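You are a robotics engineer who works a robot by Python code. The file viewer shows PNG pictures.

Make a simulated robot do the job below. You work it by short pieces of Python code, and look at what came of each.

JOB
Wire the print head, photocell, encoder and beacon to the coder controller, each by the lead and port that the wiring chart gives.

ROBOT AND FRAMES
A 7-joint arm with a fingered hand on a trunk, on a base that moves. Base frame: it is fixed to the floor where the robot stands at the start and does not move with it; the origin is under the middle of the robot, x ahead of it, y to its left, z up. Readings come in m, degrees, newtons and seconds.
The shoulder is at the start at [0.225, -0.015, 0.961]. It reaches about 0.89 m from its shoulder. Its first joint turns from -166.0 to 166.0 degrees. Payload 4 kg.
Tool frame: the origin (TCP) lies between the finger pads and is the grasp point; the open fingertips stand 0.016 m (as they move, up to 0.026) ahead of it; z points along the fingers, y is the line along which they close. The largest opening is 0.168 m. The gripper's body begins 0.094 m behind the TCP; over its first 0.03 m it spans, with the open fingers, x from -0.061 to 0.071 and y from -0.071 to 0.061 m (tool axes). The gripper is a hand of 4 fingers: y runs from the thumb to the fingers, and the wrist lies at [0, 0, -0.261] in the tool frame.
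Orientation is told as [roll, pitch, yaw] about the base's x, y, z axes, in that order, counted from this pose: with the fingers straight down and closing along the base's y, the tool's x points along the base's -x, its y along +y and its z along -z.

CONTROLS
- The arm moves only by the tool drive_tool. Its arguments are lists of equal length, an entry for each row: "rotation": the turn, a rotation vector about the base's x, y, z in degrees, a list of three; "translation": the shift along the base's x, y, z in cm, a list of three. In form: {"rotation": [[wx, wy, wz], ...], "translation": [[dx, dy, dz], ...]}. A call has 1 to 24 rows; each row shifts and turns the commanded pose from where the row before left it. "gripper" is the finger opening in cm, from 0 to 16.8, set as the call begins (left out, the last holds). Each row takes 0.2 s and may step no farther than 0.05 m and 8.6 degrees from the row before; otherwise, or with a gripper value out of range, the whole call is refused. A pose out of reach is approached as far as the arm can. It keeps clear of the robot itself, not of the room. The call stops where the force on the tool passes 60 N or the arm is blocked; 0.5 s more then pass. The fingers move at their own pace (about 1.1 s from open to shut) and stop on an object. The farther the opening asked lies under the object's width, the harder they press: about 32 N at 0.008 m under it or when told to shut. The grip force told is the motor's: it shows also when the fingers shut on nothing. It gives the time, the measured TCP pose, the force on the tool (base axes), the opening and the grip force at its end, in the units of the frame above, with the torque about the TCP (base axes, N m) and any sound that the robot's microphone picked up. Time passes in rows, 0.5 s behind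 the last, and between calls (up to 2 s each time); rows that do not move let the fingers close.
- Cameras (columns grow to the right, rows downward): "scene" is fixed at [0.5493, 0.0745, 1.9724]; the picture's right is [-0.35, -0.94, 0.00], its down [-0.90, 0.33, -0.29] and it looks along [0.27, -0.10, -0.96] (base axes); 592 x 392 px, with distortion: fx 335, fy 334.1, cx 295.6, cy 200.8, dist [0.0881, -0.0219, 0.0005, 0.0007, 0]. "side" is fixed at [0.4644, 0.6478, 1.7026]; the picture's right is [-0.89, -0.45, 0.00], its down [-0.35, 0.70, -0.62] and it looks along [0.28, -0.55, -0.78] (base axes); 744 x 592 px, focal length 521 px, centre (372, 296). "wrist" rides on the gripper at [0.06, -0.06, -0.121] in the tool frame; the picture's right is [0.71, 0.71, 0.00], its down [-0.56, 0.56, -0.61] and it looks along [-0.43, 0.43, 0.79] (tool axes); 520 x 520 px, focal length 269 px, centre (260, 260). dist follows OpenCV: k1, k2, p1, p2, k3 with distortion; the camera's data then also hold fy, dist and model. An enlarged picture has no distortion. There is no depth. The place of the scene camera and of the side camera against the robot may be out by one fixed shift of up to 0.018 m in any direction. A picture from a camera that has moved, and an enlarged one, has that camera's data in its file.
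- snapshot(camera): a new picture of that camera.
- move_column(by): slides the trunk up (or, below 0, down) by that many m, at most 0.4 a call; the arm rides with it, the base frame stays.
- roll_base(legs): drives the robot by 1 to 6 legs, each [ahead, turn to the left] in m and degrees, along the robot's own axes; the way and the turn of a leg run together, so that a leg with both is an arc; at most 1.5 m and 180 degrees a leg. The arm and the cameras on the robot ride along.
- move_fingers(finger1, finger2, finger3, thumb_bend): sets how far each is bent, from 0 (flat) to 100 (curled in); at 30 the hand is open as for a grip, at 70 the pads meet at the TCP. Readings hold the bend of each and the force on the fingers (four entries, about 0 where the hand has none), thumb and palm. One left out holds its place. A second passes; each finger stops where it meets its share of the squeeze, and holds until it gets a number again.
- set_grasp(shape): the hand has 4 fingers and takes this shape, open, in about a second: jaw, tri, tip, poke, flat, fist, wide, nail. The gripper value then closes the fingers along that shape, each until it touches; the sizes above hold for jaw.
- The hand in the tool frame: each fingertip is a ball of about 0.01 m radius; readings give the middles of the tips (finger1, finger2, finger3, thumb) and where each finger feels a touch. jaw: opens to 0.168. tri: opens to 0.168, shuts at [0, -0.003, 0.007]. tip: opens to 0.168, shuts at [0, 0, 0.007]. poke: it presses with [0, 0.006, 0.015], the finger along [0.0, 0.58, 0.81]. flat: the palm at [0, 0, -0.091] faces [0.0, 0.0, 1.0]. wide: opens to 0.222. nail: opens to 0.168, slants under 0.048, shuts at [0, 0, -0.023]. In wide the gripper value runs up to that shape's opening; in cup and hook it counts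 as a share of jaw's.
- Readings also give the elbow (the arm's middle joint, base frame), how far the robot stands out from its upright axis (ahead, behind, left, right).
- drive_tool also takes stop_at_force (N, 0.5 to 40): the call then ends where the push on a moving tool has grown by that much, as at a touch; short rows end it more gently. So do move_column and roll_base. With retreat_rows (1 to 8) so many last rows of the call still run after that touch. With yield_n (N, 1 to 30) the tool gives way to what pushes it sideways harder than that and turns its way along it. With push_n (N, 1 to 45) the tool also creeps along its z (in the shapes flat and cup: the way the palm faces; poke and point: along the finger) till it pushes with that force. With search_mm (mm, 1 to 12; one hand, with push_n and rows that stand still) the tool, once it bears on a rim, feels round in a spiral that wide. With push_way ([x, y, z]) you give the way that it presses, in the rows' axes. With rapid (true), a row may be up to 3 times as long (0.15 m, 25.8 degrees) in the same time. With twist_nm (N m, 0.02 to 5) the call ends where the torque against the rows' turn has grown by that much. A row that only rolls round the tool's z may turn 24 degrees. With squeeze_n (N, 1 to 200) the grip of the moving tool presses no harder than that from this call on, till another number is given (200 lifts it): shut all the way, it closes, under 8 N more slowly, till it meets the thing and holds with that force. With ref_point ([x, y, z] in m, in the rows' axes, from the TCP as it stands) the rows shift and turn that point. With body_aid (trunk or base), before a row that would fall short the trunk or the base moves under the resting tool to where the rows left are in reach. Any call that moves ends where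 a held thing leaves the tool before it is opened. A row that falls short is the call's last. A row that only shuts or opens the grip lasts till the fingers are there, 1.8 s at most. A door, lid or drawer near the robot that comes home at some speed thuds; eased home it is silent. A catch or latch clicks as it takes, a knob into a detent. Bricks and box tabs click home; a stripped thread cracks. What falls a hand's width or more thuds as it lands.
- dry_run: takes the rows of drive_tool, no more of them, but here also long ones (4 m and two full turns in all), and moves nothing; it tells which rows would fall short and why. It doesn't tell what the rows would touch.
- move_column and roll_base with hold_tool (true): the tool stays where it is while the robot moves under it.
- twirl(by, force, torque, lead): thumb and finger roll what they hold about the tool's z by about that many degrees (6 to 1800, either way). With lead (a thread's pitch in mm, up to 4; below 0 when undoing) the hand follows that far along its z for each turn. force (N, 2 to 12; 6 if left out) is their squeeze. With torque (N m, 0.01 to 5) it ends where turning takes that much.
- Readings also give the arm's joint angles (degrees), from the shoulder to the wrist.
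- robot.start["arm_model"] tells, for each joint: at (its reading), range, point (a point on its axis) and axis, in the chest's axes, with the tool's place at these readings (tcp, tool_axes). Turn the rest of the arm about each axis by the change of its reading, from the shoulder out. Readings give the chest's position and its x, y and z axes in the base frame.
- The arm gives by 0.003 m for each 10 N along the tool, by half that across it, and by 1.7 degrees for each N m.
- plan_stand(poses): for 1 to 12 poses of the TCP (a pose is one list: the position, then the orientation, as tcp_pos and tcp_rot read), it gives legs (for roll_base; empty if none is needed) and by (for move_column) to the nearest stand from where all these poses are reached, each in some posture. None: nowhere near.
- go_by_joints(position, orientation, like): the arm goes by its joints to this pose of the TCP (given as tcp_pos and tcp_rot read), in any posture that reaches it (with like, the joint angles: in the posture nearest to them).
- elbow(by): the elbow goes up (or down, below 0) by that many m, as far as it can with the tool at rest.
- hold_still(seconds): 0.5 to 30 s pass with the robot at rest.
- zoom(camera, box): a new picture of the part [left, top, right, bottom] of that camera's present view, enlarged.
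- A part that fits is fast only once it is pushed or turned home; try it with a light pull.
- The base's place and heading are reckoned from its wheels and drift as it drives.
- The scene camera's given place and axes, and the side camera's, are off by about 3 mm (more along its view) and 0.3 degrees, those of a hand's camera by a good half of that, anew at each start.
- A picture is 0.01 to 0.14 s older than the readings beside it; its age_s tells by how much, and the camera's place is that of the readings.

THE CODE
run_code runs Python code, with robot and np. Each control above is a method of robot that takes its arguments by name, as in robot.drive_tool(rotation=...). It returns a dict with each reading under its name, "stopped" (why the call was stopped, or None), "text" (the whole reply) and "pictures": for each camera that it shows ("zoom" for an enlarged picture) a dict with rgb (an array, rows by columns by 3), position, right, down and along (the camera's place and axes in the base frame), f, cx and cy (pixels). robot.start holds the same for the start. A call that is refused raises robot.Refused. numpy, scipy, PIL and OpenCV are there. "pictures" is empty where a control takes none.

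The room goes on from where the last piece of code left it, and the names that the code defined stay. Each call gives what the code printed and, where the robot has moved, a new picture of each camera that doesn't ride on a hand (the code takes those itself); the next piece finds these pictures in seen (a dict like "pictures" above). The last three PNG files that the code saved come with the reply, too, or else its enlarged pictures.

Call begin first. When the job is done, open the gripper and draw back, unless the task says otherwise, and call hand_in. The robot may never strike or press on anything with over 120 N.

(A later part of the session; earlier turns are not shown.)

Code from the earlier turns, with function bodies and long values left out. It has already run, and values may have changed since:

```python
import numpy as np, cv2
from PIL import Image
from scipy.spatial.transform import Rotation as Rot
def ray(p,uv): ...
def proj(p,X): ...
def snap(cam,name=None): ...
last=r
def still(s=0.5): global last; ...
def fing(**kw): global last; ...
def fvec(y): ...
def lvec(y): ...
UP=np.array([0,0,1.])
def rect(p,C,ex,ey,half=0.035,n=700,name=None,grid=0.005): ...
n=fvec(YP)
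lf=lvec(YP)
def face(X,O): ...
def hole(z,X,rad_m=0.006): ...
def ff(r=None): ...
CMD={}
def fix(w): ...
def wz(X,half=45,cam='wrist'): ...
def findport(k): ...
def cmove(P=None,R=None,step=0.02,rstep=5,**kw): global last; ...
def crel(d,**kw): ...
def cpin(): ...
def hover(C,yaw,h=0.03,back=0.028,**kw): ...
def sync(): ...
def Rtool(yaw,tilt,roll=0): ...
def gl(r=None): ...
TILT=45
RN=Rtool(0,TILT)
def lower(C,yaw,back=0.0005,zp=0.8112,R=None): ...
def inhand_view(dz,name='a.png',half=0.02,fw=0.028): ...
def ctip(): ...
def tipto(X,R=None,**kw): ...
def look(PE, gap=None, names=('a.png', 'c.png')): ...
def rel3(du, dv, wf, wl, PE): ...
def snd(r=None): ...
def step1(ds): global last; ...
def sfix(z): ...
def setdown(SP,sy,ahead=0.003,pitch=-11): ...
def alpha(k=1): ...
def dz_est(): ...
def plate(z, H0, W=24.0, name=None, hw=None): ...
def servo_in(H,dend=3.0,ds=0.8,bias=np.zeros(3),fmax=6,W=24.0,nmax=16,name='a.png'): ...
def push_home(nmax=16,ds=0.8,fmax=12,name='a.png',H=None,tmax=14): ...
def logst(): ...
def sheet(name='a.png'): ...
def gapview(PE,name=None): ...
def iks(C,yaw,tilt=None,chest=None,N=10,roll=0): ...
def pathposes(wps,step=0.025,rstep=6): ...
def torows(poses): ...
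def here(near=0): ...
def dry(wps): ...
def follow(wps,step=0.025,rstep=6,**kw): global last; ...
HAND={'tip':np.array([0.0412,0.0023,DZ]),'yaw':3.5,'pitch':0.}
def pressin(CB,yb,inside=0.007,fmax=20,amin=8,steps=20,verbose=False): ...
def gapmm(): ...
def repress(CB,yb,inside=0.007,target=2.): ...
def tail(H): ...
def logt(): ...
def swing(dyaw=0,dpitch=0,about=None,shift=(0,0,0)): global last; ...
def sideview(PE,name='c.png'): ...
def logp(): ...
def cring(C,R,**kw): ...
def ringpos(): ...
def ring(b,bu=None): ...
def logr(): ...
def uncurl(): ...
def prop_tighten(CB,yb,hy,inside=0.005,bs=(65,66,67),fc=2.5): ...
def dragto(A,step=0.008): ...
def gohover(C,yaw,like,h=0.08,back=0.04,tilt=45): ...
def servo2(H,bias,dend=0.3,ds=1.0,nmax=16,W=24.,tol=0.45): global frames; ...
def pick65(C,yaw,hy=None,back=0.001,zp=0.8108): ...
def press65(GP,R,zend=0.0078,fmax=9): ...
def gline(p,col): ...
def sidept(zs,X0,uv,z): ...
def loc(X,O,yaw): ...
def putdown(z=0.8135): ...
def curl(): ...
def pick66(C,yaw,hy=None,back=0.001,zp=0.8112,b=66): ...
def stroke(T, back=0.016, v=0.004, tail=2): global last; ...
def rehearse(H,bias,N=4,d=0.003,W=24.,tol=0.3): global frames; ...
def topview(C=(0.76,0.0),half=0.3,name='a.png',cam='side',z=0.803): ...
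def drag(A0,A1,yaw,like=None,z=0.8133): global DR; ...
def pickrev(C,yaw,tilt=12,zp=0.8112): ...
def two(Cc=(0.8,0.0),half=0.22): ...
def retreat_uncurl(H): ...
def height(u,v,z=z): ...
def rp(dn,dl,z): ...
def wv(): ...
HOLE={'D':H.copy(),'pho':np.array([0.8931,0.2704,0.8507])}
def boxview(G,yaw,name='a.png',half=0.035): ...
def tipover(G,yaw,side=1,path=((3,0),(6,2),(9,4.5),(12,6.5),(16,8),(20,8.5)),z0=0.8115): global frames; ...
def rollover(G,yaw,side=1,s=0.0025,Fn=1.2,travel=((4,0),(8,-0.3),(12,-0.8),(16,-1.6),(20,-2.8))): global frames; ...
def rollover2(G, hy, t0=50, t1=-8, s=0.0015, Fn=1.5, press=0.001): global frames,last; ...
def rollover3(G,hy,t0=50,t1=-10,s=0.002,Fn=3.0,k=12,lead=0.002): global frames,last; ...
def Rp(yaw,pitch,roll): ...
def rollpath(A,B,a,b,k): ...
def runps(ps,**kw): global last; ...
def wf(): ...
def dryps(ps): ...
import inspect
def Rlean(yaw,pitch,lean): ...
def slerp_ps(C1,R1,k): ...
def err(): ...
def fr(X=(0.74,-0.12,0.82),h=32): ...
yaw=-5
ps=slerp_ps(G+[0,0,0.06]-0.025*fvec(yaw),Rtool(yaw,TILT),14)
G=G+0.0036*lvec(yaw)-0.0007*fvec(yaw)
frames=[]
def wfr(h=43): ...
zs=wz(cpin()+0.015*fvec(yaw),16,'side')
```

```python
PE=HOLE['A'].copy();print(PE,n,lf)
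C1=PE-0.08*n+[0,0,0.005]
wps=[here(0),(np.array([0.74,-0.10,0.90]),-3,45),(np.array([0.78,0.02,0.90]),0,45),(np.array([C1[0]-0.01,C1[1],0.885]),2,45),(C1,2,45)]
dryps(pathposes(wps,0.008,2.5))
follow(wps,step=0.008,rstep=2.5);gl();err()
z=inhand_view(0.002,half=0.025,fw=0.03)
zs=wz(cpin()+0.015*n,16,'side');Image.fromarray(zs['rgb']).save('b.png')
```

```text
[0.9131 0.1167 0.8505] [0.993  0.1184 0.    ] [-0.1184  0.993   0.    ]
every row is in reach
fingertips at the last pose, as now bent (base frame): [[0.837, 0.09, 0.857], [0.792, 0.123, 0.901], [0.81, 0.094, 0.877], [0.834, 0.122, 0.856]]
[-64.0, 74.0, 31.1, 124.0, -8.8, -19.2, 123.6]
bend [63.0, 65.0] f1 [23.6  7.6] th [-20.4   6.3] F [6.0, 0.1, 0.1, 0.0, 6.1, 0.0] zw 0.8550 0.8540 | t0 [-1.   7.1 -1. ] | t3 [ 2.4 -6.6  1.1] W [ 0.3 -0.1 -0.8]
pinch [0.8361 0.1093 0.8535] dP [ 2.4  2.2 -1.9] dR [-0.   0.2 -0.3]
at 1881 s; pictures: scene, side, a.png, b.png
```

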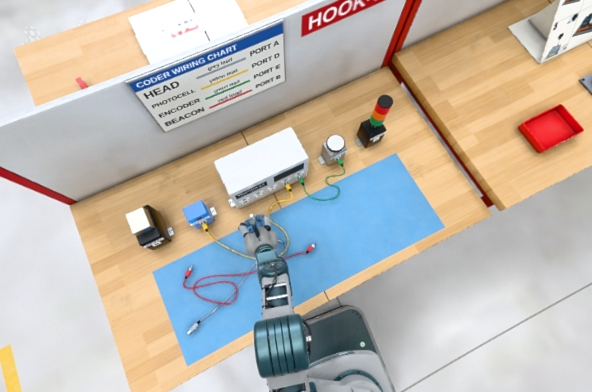

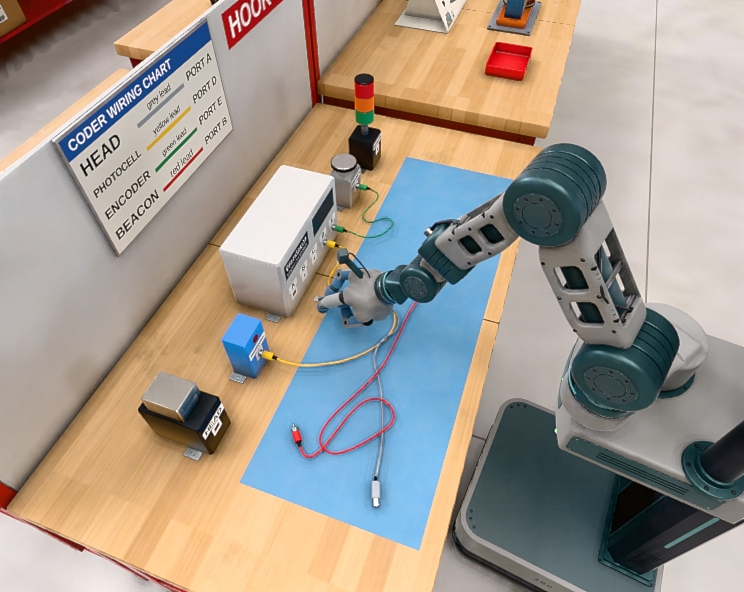

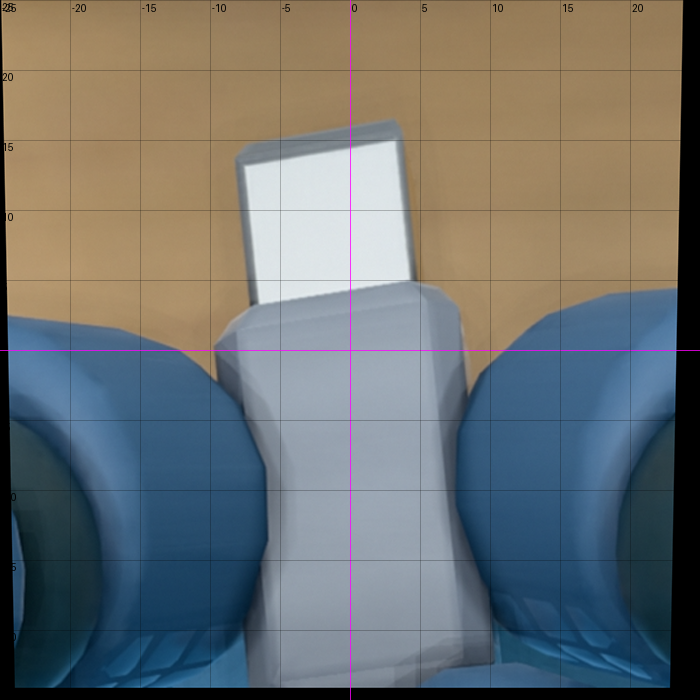

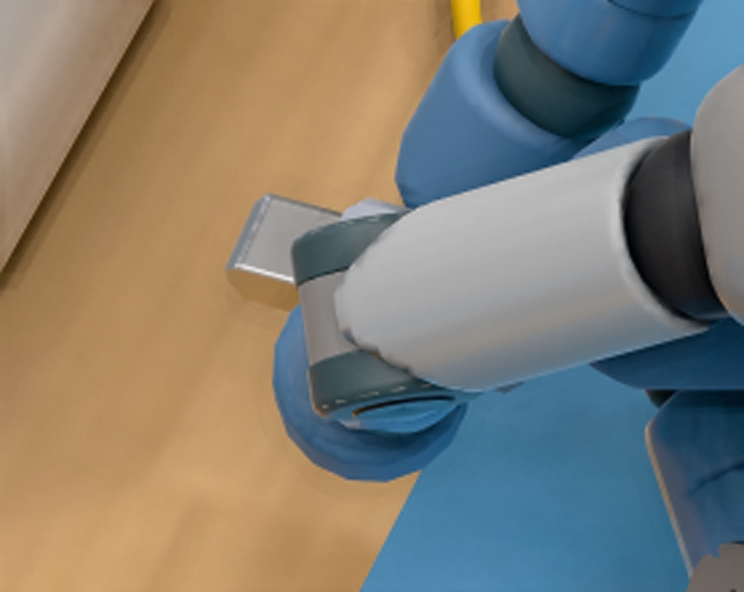

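```python
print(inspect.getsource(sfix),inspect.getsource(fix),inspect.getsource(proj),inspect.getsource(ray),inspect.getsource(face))
HAND.update(tip=np.array([0.0445,0.0025,0.001]),yaw=6.,pitch=0.,roll=-6.)
tipto(PE-0.03*n,step=0.005,rstep=2);sync();gl();err()
def crops(X,sc=8,names=('a.png','b.png'),hw=0.013):
    out=[]
    for cam,nm in zip(('wrist','side'),names):
        z=wz(X,43) if cam=='wrist' else sfix(wz(X,20,'side'))
        u,v=proj(z,X);r=hw*z['f']/((X-z['position'])@z['along']);s=400/r
        M=np.array([[s,0,400-s*u+0.5*s-0.5],[0,s,400-s*v+0.5*s-0.5]])
        im=cv2.warpAffine(z['rgb'],M,(800,800),flags=cv2.INTER_CUBIC)
        p=dict(z);p['rgb']=im;p['f']=z['f']*s;p['cx']=400+s*(z['cx']-u);p['cy']=400+s*(z['cy']-v)
        out.append(p);Image.fromarray(im).save(nm)
    return out
V=crops(ctip()-0.005*n)
```

```text
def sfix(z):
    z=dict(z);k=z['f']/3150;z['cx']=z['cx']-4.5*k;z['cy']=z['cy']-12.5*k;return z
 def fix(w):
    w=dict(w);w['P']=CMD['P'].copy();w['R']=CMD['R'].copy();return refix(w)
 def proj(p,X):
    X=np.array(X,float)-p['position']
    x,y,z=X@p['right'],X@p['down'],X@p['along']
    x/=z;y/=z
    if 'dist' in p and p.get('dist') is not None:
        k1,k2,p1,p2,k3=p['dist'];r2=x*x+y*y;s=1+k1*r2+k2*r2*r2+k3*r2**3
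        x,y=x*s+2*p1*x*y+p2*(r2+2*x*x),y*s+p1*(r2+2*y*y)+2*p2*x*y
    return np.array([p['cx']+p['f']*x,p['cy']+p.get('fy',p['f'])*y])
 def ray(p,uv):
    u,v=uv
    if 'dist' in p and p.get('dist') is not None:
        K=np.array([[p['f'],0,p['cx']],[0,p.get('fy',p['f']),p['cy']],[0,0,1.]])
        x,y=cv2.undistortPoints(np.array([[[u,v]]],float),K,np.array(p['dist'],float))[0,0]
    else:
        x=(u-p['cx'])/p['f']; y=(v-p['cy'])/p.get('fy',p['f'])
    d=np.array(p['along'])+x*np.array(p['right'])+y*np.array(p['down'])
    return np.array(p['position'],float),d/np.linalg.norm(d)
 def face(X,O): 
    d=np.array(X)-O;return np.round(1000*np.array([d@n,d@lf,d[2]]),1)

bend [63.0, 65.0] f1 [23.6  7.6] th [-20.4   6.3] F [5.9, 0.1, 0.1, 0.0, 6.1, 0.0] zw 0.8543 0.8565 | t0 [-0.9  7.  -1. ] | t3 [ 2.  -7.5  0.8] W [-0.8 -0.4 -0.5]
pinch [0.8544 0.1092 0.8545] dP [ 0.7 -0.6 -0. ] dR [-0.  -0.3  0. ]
at 1883 s; pictures: scene, side, a.png, b.png
```

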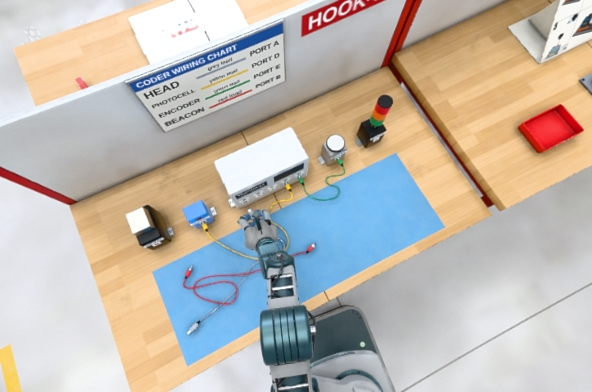

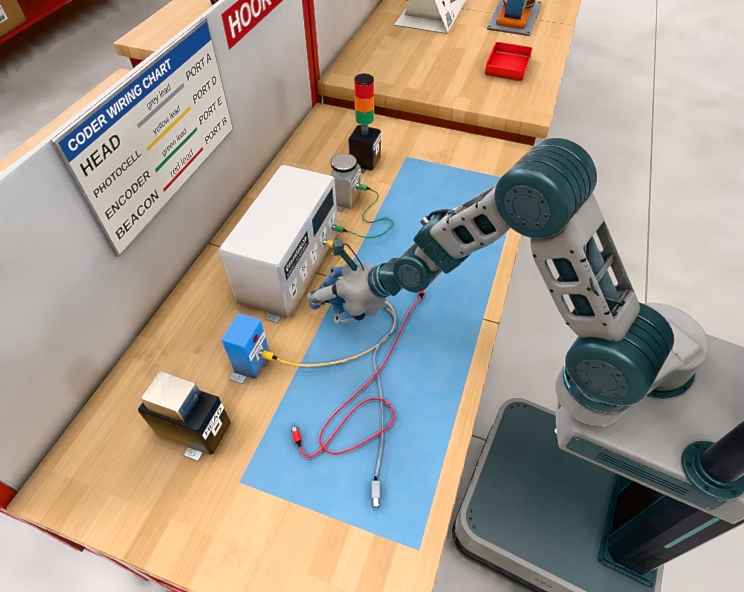

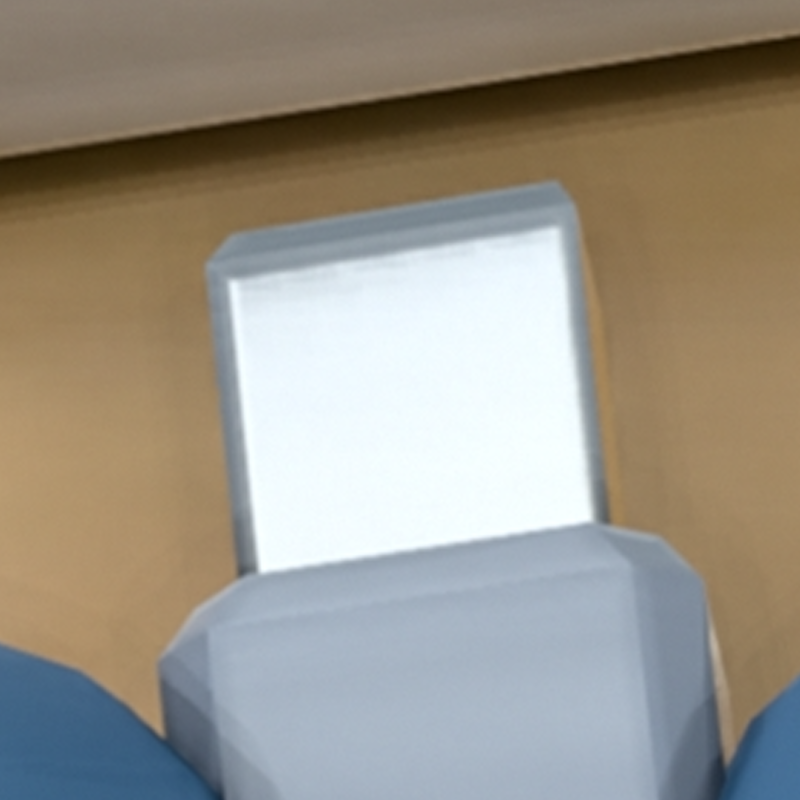

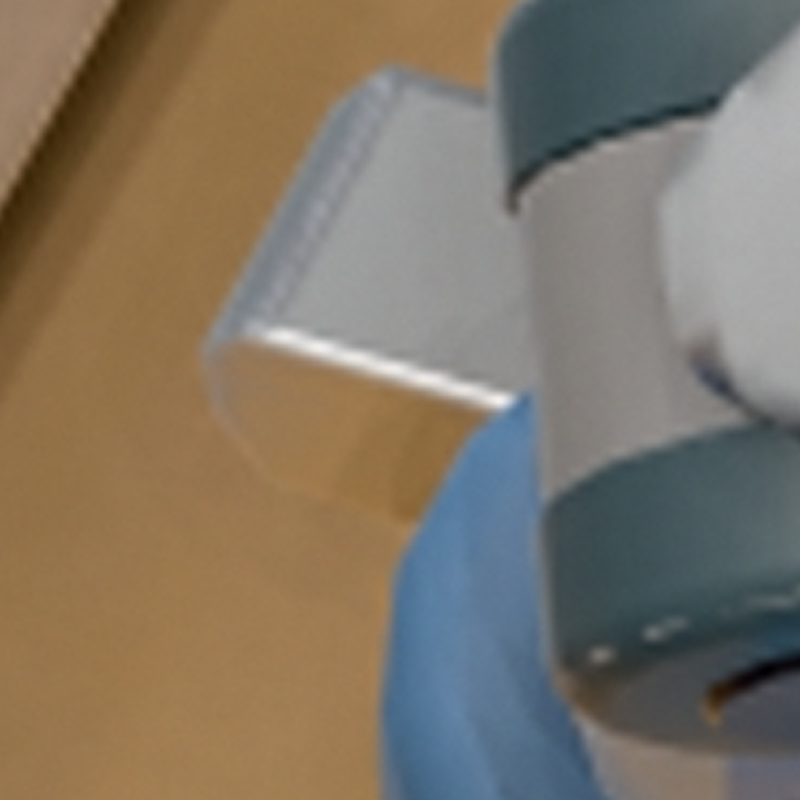

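```python
def linedir(a,b,c,d):
    n1=np.cross(ray(V[0],a)[1],ray(V[0],b)[1]);n2=np.cross(ray(V[1],c)[1],ray(V[1],d)[1]);v=np.cross(n1,n2);v/=np.linalg.norm(v)
    v=v*np.sign(v@n);return v
v=linedir((229,279),(258,573),(250,332),(510,403))
print('yaw',np.degrees(np.arctan2(v[1],v[0])),'pitch up',np.degrees(np.arcsin(v[2])))
def tri2(a,b):
    (p1,d1),(p2,d2)=ray(V[0],a),ray(V[1],b);s=np.linalg.lstsq(np.c_[d1,-d2],p2-p1,rcond=None)[0]
    return p1+s[0]*d1,p2+s[1]*d2
for a,b in (((229,279),(254,325)),((560,226),(405,92))):
    A,B=tri2(a,b);print(face(A,ctip()),face(B,ctip()))
# front edge orthogonal to the axis
n1=np.cross(ray(V[0],(229,279))[1],ray(V[0],(560,226))[1]);e=np.cross(n1,v);e/=np.linalg.norm(e);e*=np.sign(e@lf);print('roll (left up)',np.degrees(np.arcsin(e[2])))
```

```text
yaw 6.724503533675446 pitch up -2.00038409868842
[-3.7  4.3  7.5] [-2.6  4.3  8. ]
[-3.8 -6.   7.9] [-3.3 -6.1  8.2]
roll (left up) -1.4179432058851928
at 1883 s; pictures: none, as the robot has not moved
```

```python
Xt=ctip()+0.001*(-3.75+1.7)*n+0.001*(-0.85)*lf+0.001*(7.7-4)*UP
HAND['tip']=RN@CMD['R'].T@(Xt-CMD['P']);HAND.update(pitch=-1.5,roll=-7.)
print(HAND)
tipto(PE-0.015*n,step=0.004,rstep=2);tipto(PE-0.007*n,step=0.003);gl();err()
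V=crops(PE-0.006*n,hw=0.018)
```

```text
{'tip': array([0.0425, 0.0018, 0.0048]), 'yaw': 6.0, 'pitch': -1.5, 'roll': -7.0}
bend [63.0, 65.0] f1 [23.6  7.6] th [-20.4   6.3] F [5.9, 0.0, 0.0, 0.0, 6.0, 0.0] zw 0.8510 0.8538 | t0 [-0.5  6.8 -1.1] | t3 [ 2.  -7.6  1.2] W [ 0.2 -0.3 -1.1]
pinch [0.8777 0.1138 0.8515] dP [-0.8  0.1  1.5] dR [-0.1  0.3  0.1]
at 1885 s; pictures: scene, side, a.png, b.png
```

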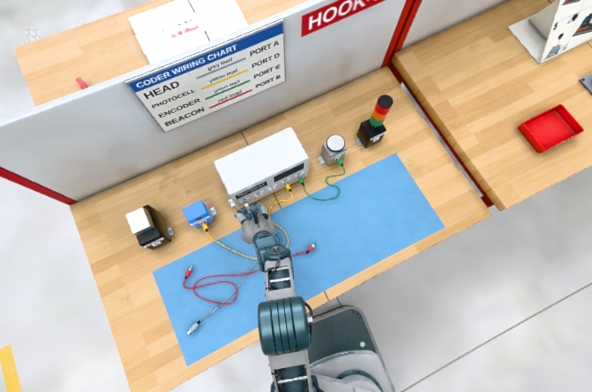

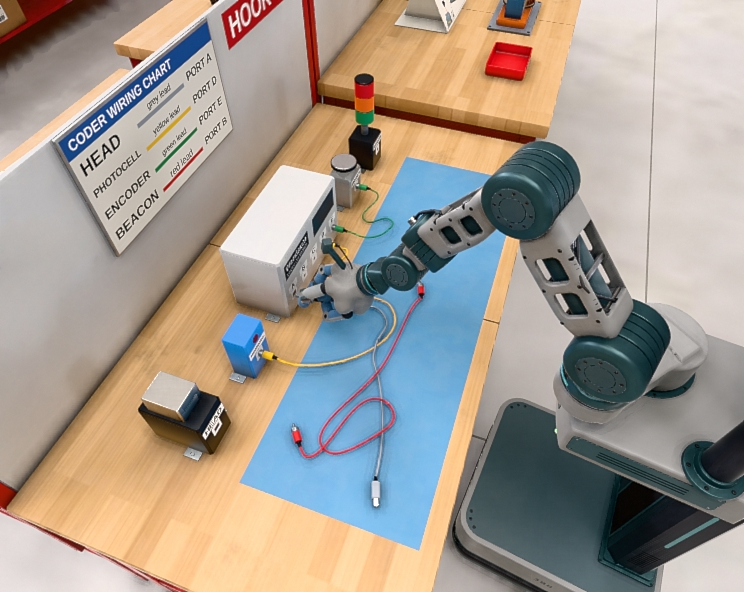

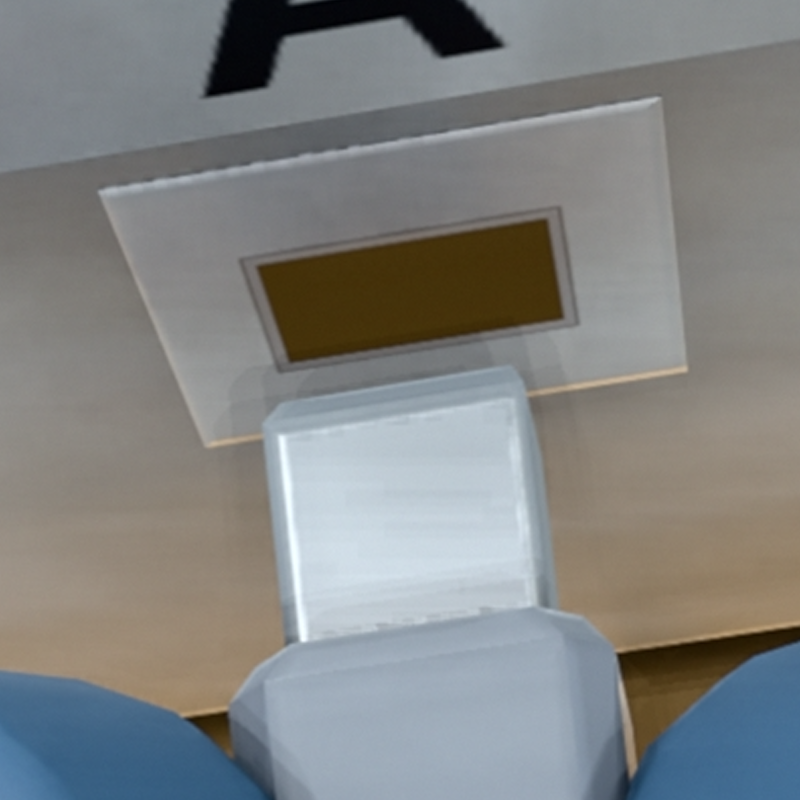

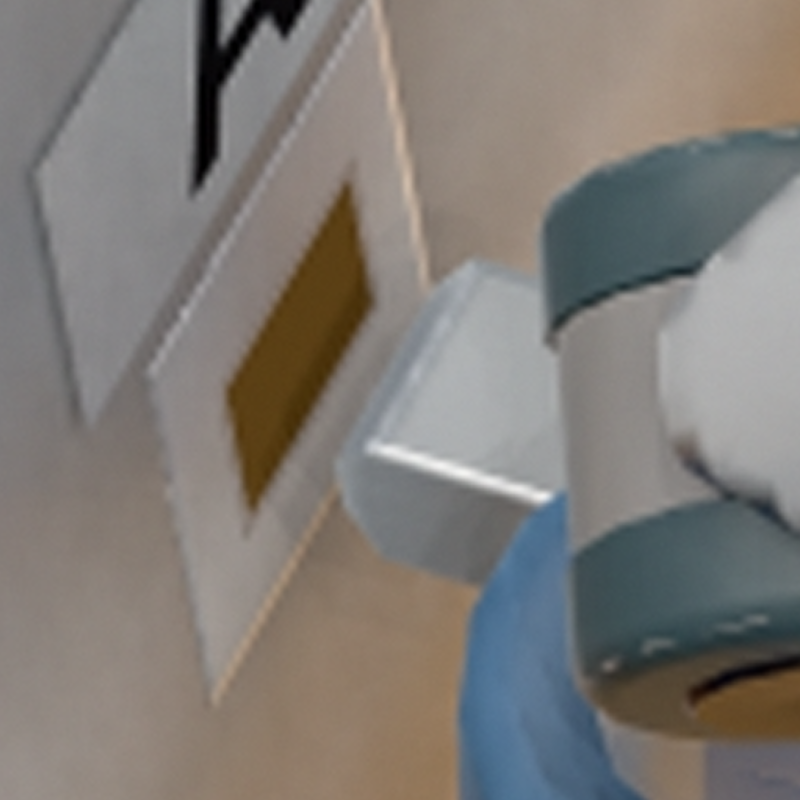

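```python
def T2(a,b,O=None):
    A,B=tri2(a,b);O=PE if O is None else O;print(face(A,O),'miss',face(B,A));return A
S=[T2(*q) for q in (((257,266),(226,393)),((546,218),(348,178)),((289,363),(253,513)),((564,318),(374,300)))]
Tt=[T2(*q) for q in (((283,433),(372,441)),((518,397),(482,276)))]
Sc=np.mean(S,0);print('socket',face(Sc,PE),'tip top mid - socket',face(np.mean(Tt,0),Sc),'ctip',face(ctip(),Sc))
v=linedir((283,433),(306,640),(370,447),(547,499));print('yaw',np.degrees(np.arctan2(v[1],v[0])),'pitch up',np.degrees(np.arcsin(v[2])))
n1=np.cross(ray(V[0],(283,433))[1],ray(V[0],(518,397))[1]);e=np.cross(n1,v);e/=np.linalg.norm(e);e*=np.sign(e@lf);print('roll (left up)',np.degrees(np.arcsin(e[2])))
z=wz(PE,43);Hm=plate(z,PE,name='c.png');print(face(Hm,PE))
```

```text
[-0.8  5.3  4.1] miss [ 0.4 -0.1  0.2]
[-0.9 -7.6  4.3] miss [ 0.6 -0.1  0.3]
[-1.   5.3 -4.4] miss [ 0.3 -0.   0.2]
[-1.  -7.6 -4.3] miss [ 0.4 -0.1  0.2]
[-8.3  5.   3.1] miss [ 0.9 -0.1  0.5]
[-8.4 -5.4  3.1] miss [ 0.5 -0.   0.2]
socket [-0.9 -1.1 -0.1] tip top mid - socket [-7.4  1.   3.2] ctip [-6.1  1.1  0.1]
yaw 7.125987775041811 pitch up 0.36250185473579777
roll (left up) 1.452792239500415
[-0.2 -1.1 -0.9]
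at 1885 s; pictures: c.png
```

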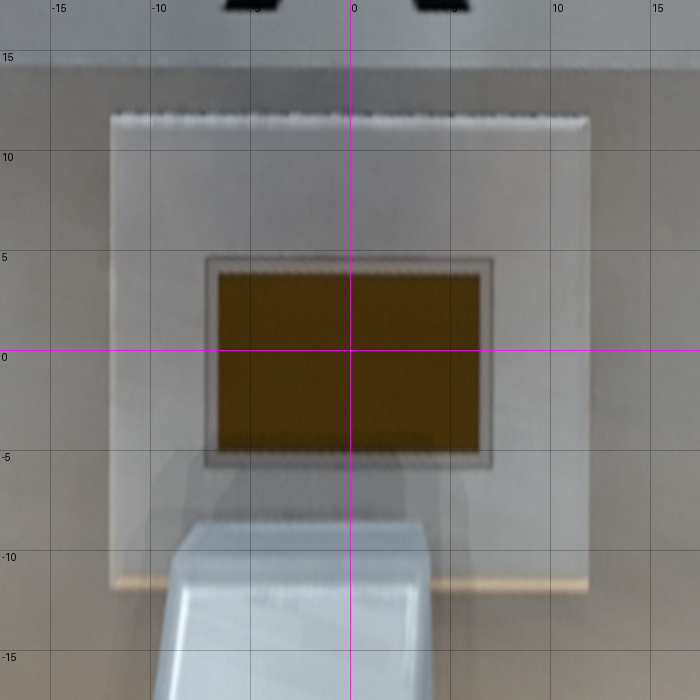

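```python
H=Hm.copy();bias=np.array([1.0,-0.1,-1.4])
HAND['roll']=-6.5
T=rehearse(H,bias);print(face(T,H))
V=crops(PE-0.004*n,hw=0.018,names=('b.png','c.png'))
```

```text
err [ 0.5 -0.2  1.2] grip 6.0 6.1 a -1.0
err [ 0.1 -0.3 -1.8] grip 6.0 6.1 a 0.4
err [ 1.   0.2 -0.4] grip 6.0 6.0 a -0.4
err [ 0.2  0.8 -0.3] grip 6.0 6.0 a -3.2
[-2.3 -0.1  1.7]
at 1893 s; pictures: scene, side, a.png, b.png, c.png
```

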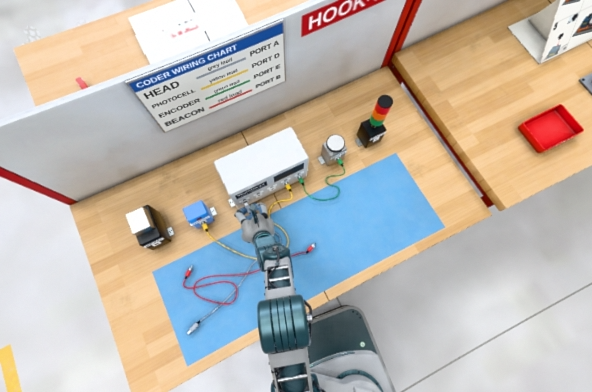

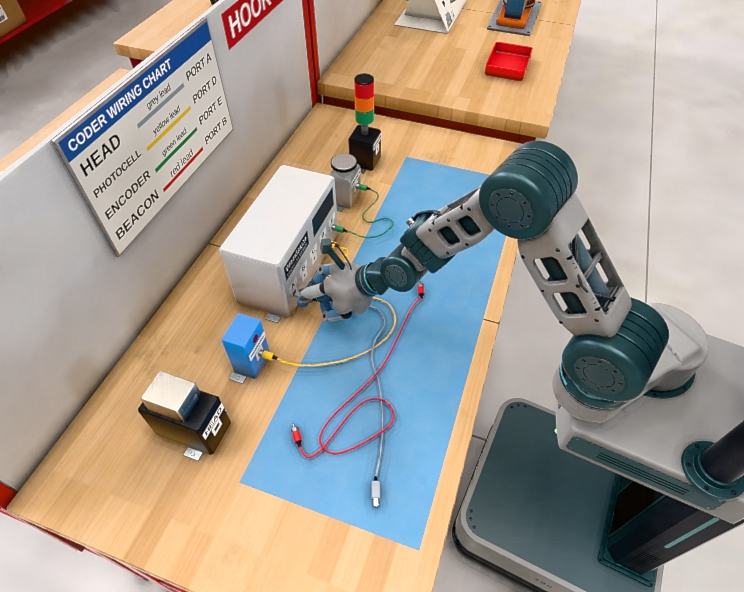

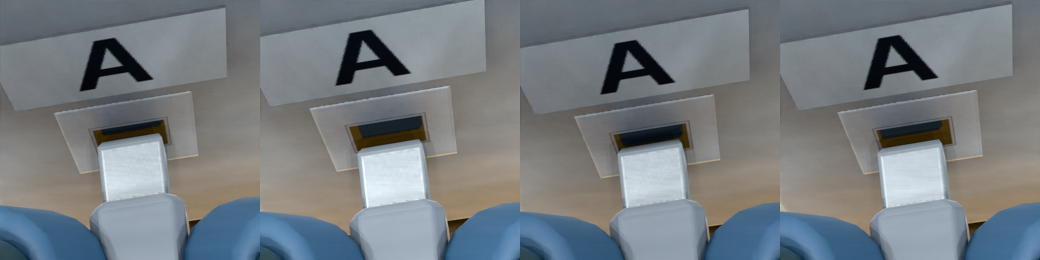

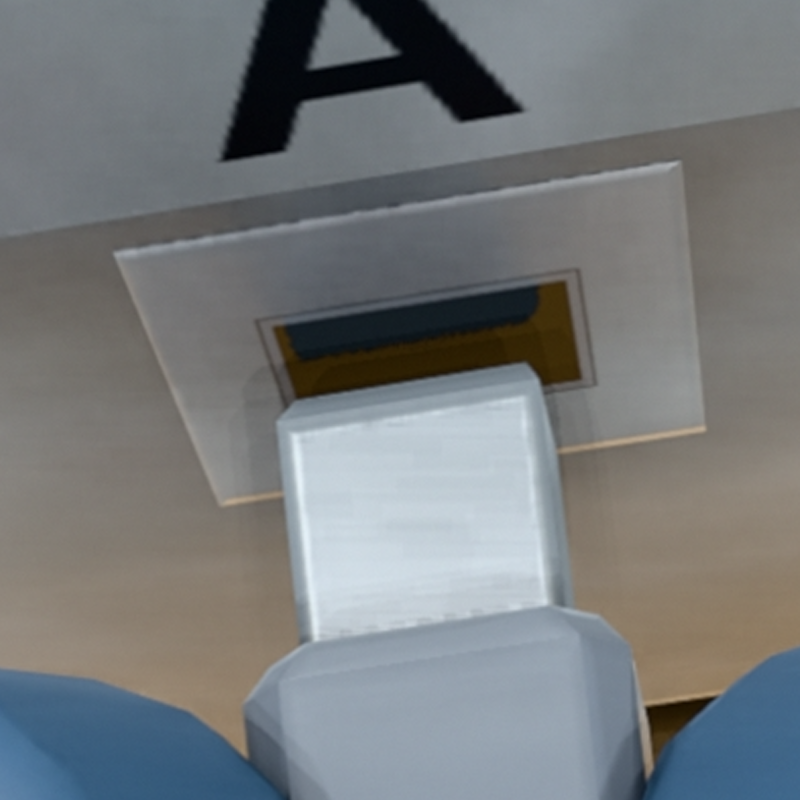

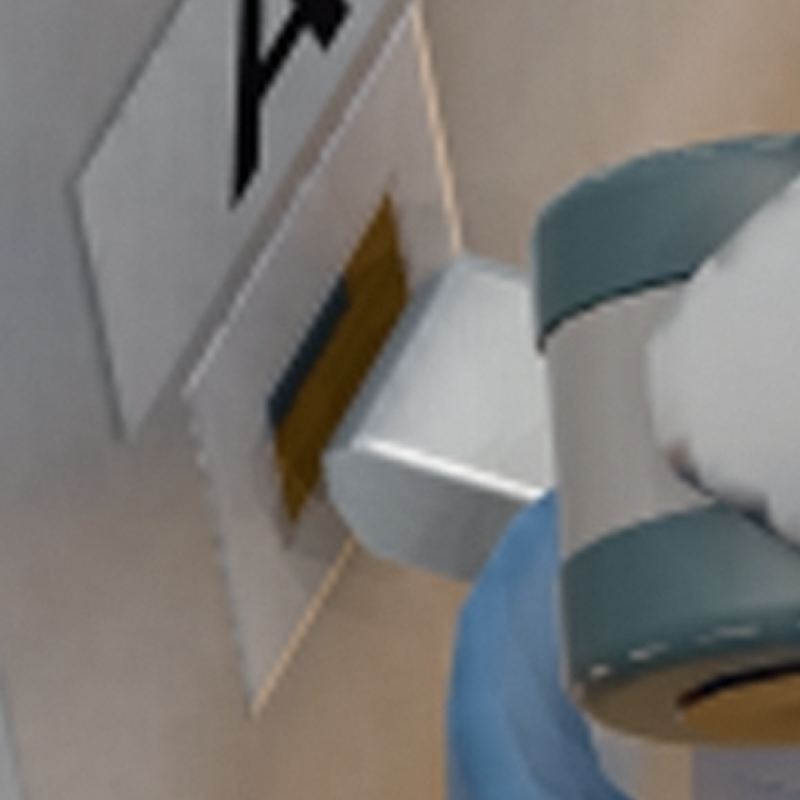

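```python
S=[T2(*q) for q in (((273,326),(266,405)),((566,280),(388,192)))]
Tt=[T2(*q) for q in (((292,432),(357,438)),((528,396),(470,273)))]
d=face(np.mean(Tt,0),np.mean(S,0));print('tip top - socket top',d)
if abs(d[1])<1.3 and -1.6<d[2]<0.7:
    stroke(T+0.007*n,back=0.020,v=0.004,tail=1);gl();print(ff(),snd())
    V=crops(PE-0.004*n,hw=0.022,names=('b.png','c.png'))
```

```text
[-1.3  5.   3.1] miss [ 1.1 -0.1  0.6]
[-1.2 -8.1  2.9] miss [ 1.2 -0.2  0.7]
[-5.9  4.8  2.2] miss [ 1.5 -0.1  0.7]
[-5.9 -5.8  2.2] miss [ 0.9 -0.1  0.5]
tip top - socket top [-4.7  1.  -0.8]
bend [65.0, 63.0] f1 [21.4  5.1] th [-25.4   7.1] F [2.9, 0.1, 0.0, 0.0, 2.4, 0.0] zw 0.8509 0.8556 | t0 [-0.4  8.6 -0.8] | t3 [ 0.2 -7.9  1.2] W [-1.4  0.5 -0.1]
[-1.3  0.7 -0.1] []
at 1896 s; pictures: scene, side, b.png, c.png
```

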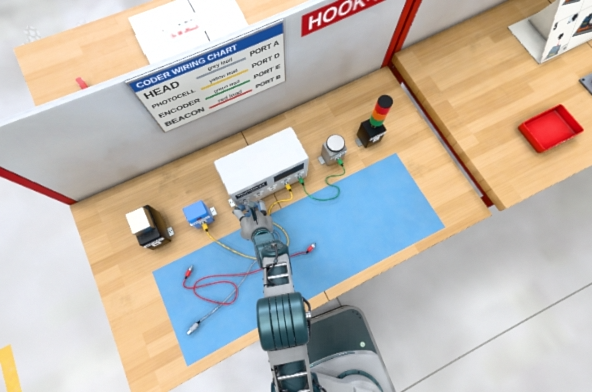

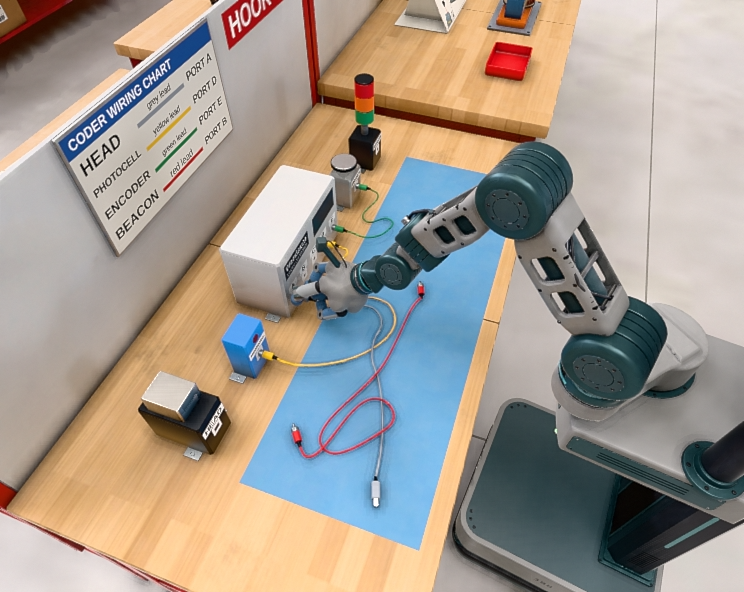

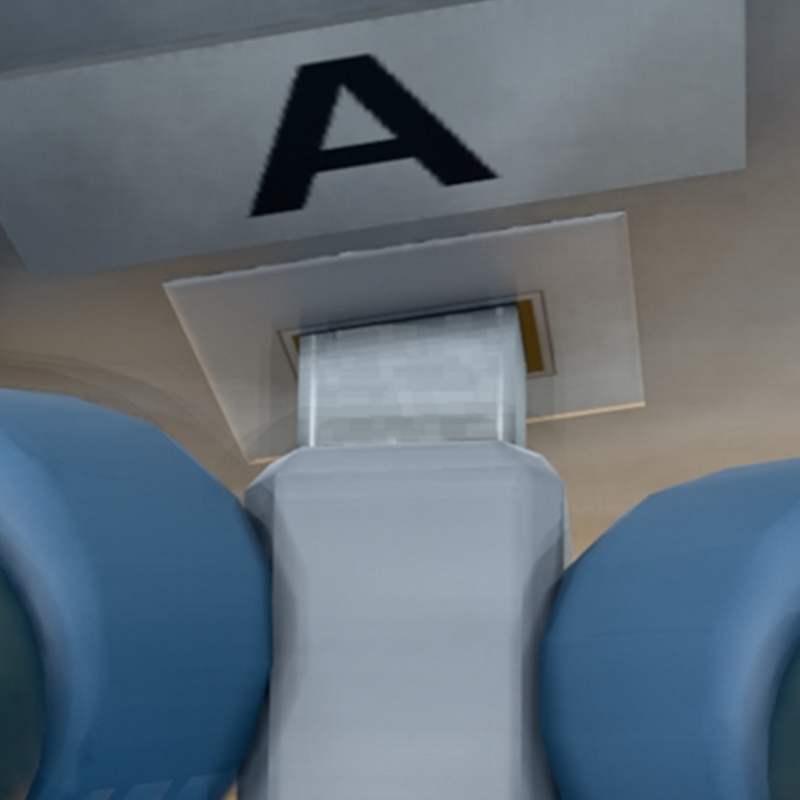

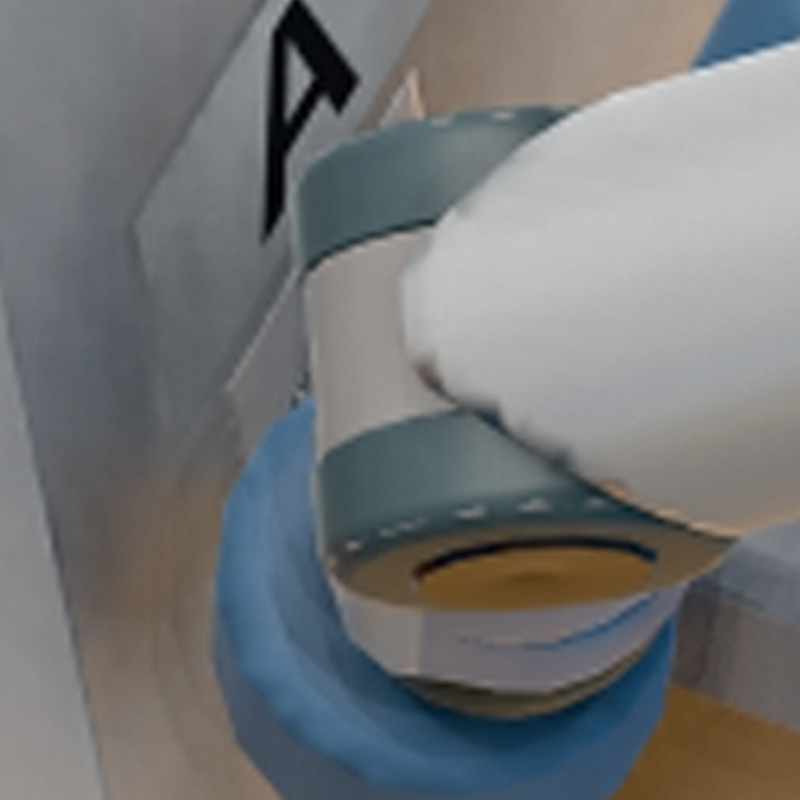

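```python
def yawabout(X,a,**kw):
    Q=Rot.from_euler('z',a,degrees=True).as_matrix();return cmove(X+Q@(CMD['P']-X),Q@CMD['R'],**kw)
def tv(name='a.png',half=0.022):
    z=wz(H-0.012*n,48);rect(z,H-0.012*n+0.005*UP,-lf,n,half=half,name=name);return z
z=tv('b.png')
yawabout(H,4.5,step=0.002,rstep=1.5);gl();print(ff())
z=tv()
```

```text
bend [63.0, 64.0] f1 [24.5  7.4] th [-22.    7.5] F [2.1, 0.1, 0.1, 0.1, 2.0, 0.0] zw 0.8512 0.8539 | t0 [ 0.   7.6 -1.1] | t3 [-0.4 -7.9  0.4] W [-1.3 -0.  -0.5]
[-1.3  0.1 -0.5]
at 1898 s; pictures: scene, side, b.png, a.png
```

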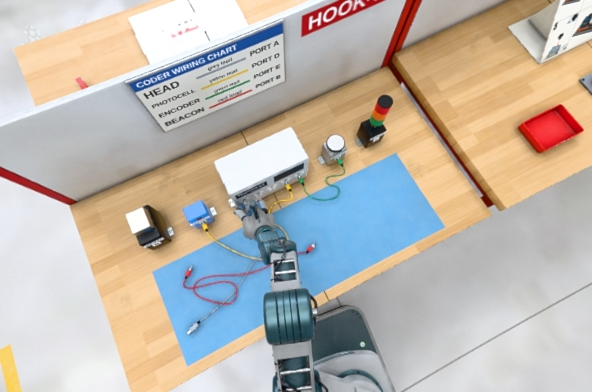

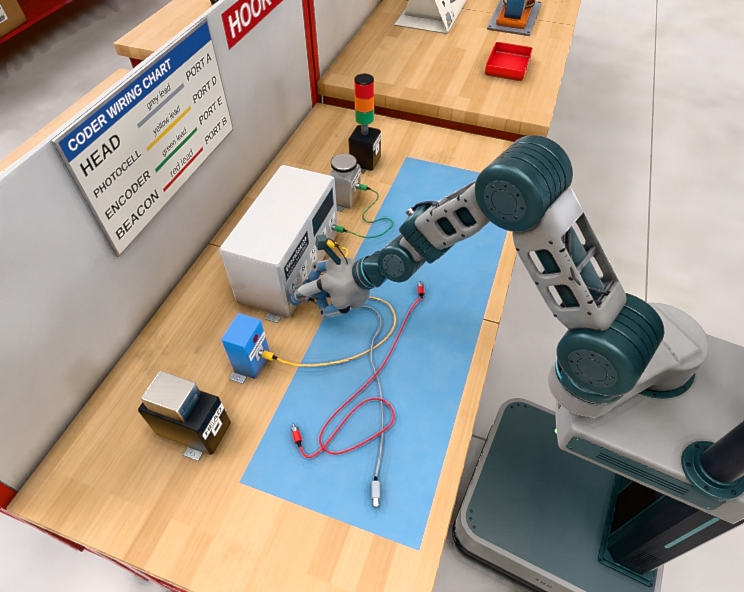

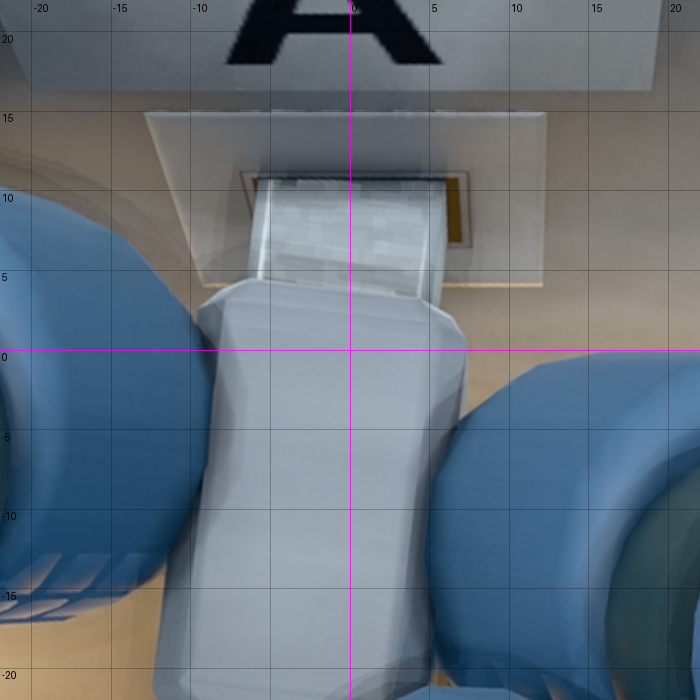

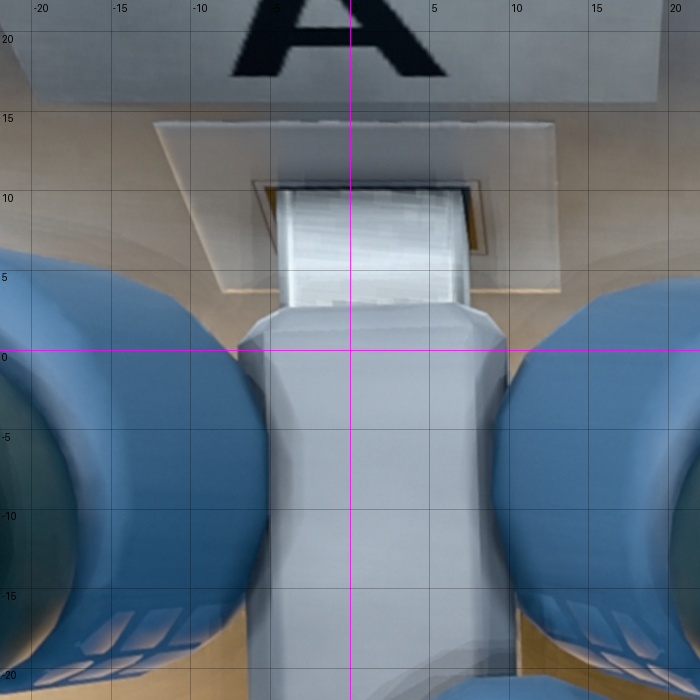

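```python
step1(0.0015*n);gl();print(ff());z=tv('b.png')
fing(finger1=61,thumb_bend=61);gl();z=tv()
```

```text
bend [63.0, 64.0] f1 [24.3  6.5] th [-26.7   9.5] F [0.2, 0.1, 0.1, 0.0, 0.0, 0.0] zw 0.8513 0.8550 W [0.3 0.6 0. ]
[-0.4 -0.   0.2]
bend [61.0, 62.0] f1 [29.2  6.4] th [-28.3   7.7] F [0.0, 0.0, 0.0, 0.0, 0.0, 0.1] zw 0.8540 0.8573 W [-0.3 -0.6  0.2]
at 1901 s; pictures: scene, side, b.png, a.png
```

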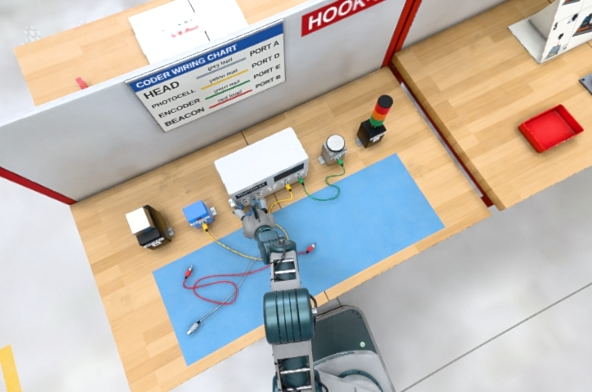

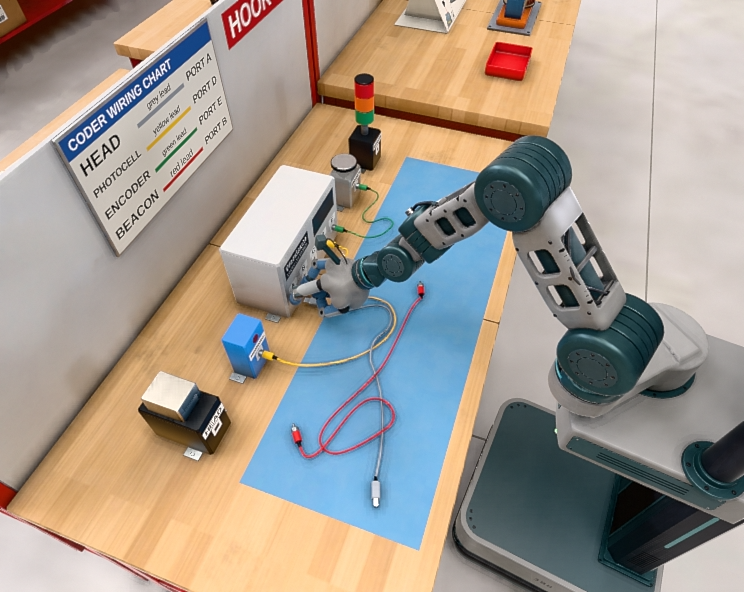

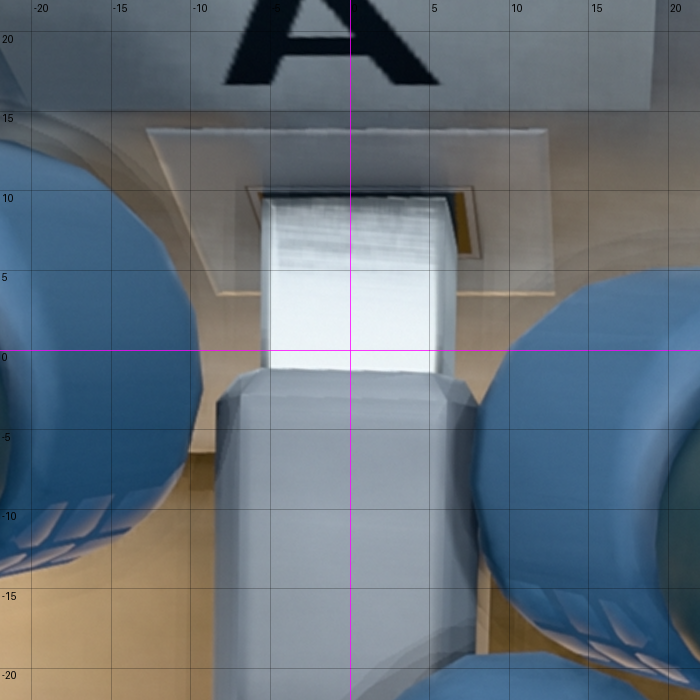

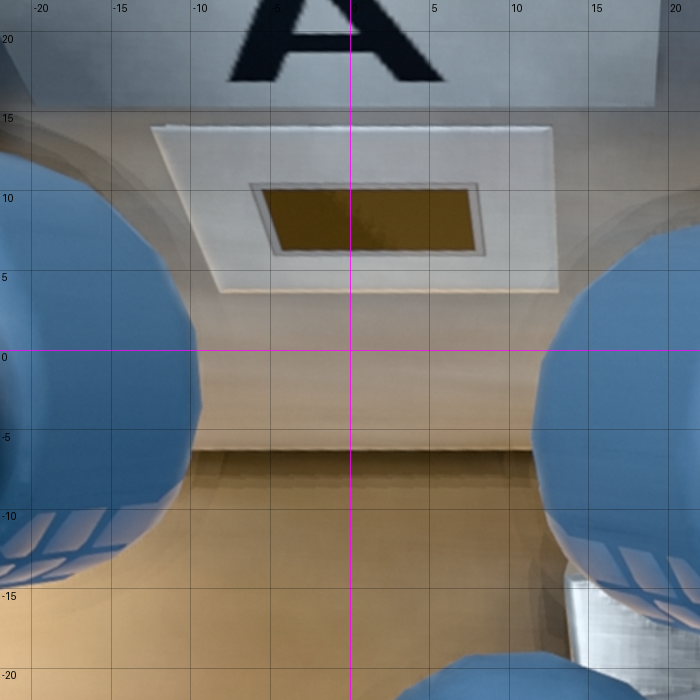

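```python
HOLE['A2']=H.copy()
crel(-0.02*n+0.02*UP,step=0.008);crel(-0.04*n+0.04*UP,step=0.015)
snap('wrist','c.png')
crel(np.array([-0.08,-0.10,0.08]),step=0.025)
topview((0.80,0.10),0.16,name='a.png',z=0.807)
```

```text
at 1905 s; pictures: scene, side, c.png, a.png
```

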